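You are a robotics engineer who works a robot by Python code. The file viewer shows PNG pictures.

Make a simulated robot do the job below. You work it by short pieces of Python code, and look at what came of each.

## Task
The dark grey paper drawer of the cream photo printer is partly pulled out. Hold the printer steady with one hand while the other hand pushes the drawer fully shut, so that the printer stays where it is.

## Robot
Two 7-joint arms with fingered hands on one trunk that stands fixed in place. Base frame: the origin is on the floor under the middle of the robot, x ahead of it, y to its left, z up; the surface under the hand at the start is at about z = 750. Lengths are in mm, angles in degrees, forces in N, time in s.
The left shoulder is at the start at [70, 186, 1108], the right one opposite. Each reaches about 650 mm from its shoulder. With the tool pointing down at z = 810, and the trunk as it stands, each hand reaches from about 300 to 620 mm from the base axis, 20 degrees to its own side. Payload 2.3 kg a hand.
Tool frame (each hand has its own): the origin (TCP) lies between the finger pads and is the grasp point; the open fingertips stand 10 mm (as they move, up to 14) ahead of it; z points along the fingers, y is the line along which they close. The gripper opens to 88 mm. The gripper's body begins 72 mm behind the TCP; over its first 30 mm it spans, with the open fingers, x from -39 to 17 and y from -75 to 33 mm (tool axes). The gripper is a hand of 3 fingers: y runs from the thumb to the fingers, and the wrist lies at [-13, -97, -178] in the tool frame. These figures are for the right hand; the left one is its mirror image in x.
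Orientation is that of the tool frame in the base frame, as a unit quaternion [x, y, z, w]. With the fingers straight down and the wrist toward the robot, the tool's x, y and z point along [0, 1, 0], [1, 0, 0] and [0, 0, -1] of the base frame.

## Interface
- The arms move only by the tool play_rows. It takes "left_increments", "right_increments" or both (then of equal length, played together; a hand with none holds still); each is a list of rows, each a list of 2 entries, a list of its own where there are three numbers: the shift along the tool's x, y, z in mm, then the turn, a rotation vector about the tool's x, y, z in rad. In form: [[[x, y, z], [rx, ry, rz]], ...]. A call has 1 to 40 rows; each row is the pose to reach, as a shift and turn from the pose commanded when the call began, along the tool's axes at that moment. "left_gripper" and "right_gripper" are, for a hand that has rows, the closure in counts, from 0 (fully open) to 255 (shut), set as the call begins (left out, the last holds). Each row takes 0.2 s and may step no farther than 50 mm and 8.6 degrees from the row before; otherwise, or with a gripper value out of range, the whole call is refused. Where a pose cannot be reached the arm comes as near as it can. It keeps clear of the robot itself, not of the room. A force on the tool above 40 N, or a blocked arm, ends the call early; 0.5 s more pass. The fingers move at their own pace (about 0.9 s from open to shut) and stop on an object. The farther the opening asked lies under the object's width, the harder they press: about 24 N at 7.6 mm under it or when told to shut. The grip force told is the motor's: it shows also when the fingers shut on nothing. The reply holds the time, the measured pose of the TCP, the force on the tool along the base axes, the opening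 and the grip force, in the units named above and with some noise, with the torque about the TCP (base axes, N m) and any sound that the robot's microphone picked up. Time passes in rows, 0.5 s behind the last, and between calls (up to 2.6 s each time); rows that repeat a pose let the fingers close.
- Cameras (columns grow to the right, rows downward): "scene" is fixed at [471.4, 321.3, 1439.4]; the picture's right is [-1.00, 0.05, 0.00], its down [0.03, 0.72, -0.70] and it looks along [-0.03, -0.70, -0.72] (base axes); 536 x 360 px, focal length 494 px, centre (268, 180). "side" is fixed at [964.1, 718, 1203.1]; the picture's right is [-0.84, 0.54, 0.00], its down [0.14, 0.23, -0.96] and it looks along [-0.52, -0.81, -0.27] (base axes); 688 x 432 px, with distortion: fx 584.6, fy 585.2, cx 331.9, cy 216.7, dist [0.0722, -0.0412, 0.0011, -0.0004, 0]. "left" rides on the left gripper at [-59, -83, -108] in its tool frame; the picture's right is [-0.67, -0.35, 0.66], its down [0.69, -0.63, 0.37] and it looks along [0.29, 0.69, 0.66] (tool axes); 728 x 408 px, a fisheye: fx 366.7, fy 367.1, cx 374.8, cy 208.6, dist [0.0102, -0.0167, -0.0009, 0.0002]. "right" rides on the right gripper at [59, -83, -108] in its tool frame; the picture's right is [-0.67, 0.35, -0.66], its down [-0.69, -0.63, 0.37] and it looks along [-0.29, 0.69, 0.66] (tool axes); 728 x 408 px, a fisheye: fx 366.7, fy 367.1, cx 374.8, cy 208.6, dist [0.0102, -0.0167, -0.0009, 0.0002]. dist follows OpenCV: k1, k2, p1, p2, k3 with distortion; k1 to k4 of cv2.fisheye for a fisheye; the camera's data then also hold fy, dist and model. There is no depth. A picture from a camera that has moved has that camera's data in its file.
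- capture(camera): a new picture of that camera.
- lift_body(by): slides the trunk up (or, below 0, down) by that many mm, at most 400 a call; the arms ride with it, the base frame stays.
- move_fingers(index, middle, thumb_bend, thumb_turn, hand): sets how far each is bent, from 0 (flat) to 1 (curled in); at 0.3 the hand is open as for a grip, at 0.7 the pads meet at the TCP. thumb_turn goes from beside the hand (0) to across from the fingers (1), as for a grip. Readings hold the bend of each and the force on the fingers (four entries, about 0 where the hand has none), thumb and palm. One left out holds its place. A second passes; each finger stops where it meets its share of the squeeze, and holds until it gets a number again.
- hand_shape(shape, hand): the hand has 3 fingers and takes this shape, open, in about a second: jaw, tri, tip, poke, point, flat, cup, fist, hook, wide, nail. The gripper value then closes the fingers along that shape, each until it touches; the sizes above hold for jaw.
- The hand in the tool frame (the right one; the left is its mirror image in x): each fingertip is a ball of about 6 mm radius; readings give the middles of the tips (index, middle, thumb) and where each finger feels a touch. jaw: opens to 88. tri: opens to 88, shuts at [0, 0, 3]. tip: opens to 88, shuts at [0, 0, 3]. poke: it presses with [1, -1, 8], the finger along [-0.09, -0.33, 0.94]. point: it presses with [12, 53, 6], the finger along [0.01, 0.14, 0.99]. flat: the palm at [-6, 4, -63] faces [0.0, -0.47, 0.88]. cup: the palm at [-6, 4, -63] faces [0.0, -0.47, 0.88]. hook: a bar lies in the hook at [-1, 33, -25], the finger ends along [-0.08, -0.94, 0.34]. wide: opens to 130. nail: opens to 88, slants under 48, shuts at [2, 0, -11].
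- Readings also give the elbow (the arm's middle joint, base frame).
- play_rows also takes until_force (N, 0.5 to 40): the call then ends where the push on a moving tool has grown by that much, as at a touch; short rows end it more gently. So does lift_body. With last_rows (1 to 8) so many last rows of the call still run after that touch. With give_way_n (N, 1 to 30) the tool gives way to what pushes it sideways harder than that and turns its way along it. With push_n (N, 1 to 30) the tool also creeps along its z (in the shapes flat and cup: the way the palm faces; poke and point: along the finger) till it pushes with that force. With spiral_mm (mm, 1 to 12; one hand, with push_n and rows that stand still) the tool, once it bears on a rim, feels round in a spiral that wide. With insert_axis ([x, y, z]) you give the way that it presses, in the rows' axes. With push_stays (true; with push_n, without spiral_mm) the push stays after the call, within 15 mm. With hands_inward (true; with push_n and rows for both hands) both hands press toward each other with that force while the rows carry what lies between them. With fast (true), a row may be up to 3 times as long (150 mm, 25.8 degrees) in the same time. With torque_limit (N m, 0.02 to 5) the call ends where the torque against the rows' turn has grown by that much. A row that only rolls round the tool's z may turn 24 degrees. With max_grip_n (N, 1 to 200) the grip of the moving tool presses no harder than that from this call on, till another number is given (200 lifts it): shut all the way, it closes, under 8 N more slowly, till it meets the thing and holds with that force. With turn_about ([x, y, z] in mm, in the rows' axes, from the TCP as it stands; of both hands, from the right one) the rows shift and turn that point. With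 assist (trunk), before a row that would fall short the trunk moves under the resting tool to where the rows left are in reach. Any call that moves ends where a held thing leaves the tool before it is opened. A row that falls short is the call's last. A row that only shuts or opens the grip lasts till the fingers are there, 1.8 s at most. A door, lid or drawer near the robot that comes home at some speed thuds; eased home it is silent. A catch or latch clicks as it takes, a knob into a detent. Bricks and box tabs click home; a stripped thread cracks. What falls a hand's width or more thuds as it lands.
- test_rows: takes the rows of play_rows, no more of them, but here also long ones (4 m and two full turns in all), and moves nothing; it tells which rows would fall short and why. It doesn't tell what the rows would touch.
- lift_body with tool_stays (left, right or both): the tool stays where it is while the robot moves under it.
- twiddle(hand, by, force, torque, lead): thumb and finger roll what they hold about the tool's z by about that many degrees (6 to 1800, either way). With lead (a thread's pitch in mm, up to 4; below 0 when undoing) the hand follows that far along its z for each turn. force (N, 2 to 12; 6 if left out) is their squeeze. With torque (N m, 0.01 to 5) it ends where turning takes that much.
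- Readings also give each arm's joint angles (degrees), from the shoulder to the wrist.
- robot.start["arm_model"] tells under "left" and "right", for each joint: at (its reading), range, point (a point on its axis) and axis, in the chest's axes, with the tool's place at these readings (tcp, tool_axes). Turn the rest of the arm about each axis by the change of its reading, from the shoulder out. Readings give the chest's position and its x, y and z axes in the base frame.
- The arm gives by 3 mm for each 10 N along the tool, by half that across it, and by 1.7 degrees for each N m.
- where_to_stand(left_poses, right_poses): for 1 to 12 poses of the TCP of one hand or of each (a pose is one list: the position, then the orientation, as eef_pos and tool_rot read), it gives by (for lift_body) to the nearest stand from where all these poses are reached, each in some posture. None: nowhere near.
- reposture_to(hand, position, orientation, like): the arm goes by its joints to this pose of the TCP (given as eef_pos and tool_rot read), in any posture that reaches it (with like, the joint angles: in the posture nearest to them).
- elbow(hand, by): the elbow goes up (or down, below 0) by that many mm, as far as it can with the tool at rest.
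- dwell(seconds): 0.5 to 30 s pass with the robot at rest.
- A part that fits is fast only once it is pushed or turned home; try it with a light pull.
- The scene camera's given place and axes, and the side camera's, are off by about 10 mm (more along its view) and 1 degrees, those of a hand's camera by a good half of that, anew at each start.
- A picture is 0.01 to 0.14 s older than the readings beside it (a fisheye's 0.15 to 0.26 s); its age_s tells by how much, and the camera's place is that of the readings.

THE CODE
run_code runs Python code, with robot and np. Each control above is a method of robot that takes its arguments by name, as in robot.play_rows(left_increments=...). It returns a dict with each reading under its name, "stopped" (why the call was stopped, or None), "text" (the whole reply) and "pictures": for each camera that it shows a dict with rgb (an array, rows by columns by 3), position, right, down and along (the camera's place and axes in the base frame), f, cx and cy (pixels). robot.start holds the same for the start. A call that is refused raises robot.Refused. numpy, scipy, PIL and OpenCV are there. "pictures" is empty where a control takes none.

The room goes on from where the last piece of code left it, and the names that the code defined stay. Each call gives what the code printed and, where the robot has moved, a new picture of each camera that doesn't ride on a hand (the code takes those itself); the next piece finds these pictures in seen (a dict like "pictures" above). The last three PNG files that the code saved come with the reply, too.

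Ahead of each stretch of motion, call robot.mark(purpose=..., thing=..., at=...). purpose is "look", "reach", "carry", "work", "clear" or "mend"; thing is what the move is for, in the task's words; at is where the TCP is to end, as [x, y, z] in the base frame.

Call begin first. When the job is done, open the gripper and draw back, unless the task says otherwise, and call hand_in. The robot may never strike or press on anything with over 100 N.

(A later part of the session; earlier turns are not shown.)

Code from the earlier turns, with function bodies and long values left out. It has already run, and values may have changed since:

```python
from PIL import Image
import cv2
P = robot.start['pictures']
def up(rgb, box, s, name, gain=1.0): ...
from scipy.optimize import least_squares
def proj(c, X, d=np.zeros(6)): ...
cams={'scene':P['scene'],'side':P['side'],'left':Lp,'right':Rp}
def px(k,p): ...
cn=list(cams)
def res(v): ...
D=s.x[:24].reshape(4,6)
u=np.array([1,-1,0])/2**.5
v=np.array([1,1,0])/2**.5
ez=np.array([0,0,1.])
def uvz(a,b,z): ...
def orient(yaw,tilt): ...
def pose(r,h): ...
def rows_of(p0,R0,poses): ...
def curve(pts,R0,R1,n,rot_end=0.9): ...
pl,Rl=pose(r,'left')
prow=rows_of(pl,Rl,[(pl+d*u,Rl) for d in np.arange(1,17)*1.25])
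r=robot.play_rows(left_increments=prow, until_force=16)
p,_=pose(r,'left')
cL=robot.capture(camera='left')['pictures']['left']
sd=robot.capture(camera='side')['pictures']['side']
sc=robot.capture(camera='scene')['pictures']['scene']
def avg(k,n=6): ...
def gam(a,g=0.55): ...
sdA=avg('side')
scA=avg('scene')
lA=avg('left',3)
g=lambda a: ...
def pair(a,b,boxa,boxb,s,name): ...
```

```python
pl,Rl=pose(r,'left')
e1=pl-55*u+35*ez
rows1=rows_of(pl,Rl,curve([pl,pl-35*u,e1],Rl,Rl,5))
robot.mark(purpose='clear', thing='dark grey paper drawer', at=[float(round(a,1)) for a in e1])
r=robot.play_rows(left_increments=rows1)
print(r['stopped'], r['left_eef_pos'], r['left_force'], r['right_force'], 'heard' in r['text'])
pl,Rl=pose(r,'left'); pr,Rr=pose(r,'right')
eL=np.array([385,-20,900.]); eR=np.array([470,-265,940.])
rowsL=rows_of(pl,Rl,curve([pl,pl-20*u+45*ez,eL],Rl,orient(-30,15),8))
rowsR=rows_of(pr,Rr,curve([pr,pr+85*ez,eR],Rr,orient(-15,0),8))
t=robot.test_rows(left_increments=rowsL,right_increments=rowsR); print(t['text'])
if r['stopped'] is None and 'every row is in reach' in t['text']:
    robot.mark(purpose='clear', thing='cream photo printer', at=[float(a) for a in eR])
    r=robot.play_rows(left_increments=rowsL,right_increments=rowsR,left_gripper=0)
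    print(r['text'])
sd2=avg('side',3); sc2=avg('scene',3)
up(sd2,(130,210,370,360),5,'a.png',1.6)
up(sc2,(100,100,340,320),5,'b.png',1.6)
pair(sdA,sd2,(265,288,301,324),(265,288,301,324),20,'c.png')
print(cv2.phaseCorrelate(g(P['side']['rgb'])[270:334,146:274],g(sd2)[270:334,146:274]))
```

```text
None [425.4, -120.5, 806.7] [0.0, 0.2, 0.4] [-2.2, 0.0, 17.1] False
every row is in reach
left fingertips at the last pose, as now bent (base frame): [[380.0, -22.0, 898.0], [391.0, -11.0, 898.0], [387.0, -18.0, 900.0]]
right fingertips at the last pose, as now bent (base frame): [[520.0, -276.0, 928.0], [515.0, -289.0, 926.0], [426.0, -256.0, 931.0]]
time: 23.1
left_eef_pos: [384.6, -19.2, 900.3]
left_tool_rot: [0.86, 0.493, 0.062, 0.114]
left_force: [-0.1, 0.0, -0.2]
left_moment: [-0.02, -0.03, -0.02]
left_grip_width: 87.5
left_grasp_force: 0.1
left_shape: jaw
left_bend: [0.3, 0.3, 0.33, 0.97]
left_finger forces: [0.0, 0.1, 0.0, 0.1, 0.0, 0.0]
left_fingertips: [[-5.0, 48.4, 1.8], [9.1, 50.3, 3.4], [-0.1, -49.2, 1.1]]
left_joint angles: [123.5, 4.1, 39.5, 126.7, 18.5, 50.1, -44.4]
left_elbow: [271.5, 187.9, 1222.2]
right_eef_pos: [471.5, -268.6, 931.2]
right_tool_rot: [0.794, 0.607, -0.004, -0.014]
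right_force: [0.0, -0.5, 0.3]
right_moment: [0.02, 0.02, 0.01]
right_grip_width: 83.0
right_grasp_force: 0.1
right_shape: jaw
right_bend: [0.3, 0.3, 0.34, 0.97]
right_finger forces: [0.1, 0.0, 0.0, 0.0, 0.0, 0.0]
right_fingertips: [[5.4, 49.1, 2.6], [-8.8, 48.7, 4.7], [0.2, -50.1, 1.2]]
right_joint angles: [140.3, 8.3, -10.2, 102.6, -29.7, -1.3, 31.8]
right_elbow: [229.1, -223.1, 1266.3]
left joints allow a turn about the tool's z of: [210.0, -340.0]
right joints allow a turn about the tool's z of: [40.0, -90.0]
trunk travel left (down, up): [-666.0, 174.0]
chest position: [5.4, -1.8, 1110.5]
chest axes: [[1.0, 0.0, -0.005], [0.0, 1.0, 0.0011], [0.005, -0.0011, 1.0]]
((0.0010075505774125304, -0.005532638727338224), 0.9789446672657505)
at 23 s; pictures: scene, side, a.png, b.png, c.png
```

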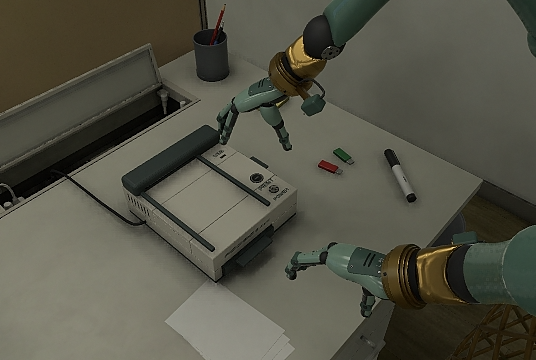

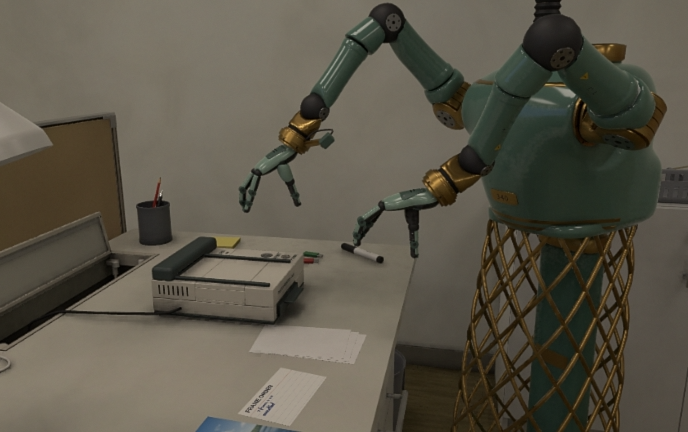

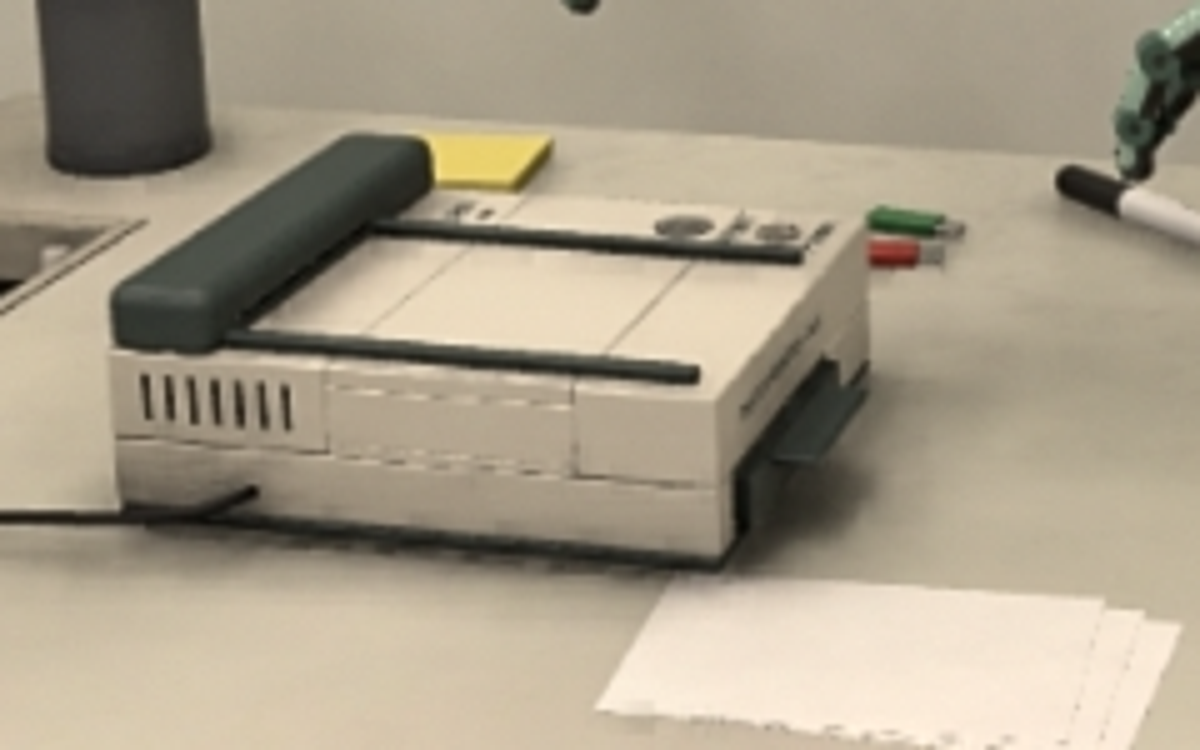

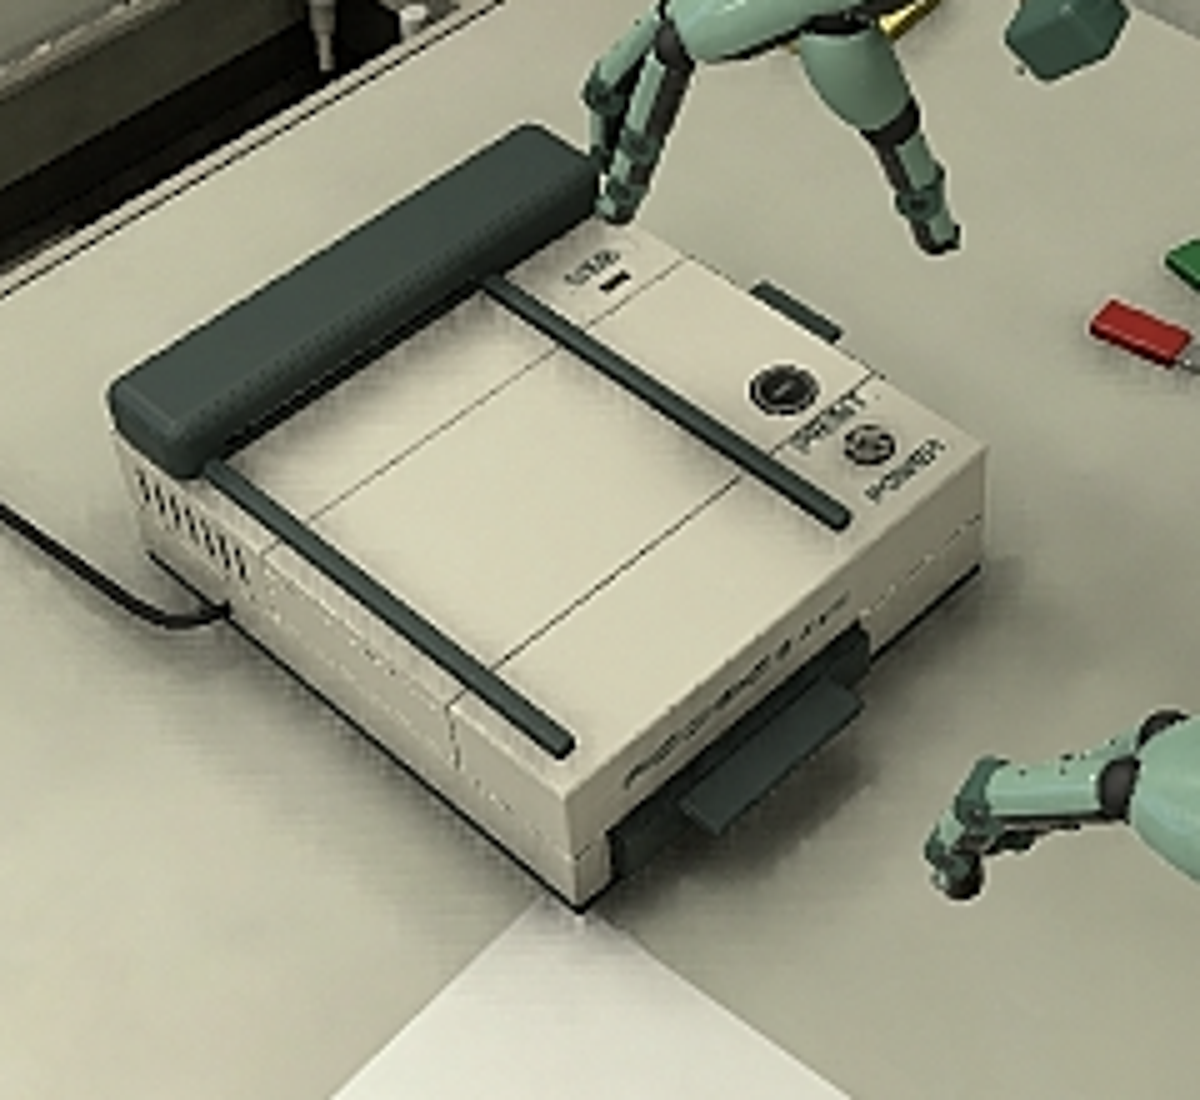

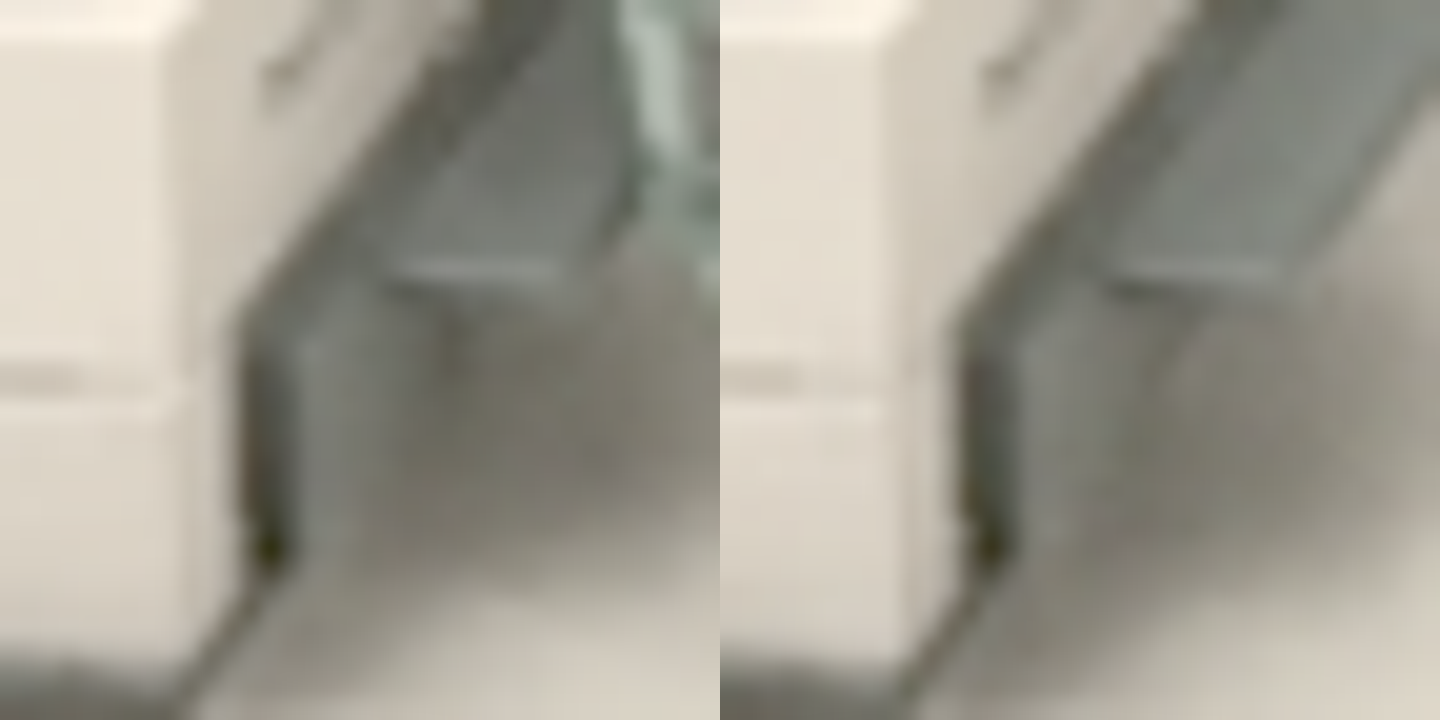

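Request:
hand_in()

```text
Handed in.
```

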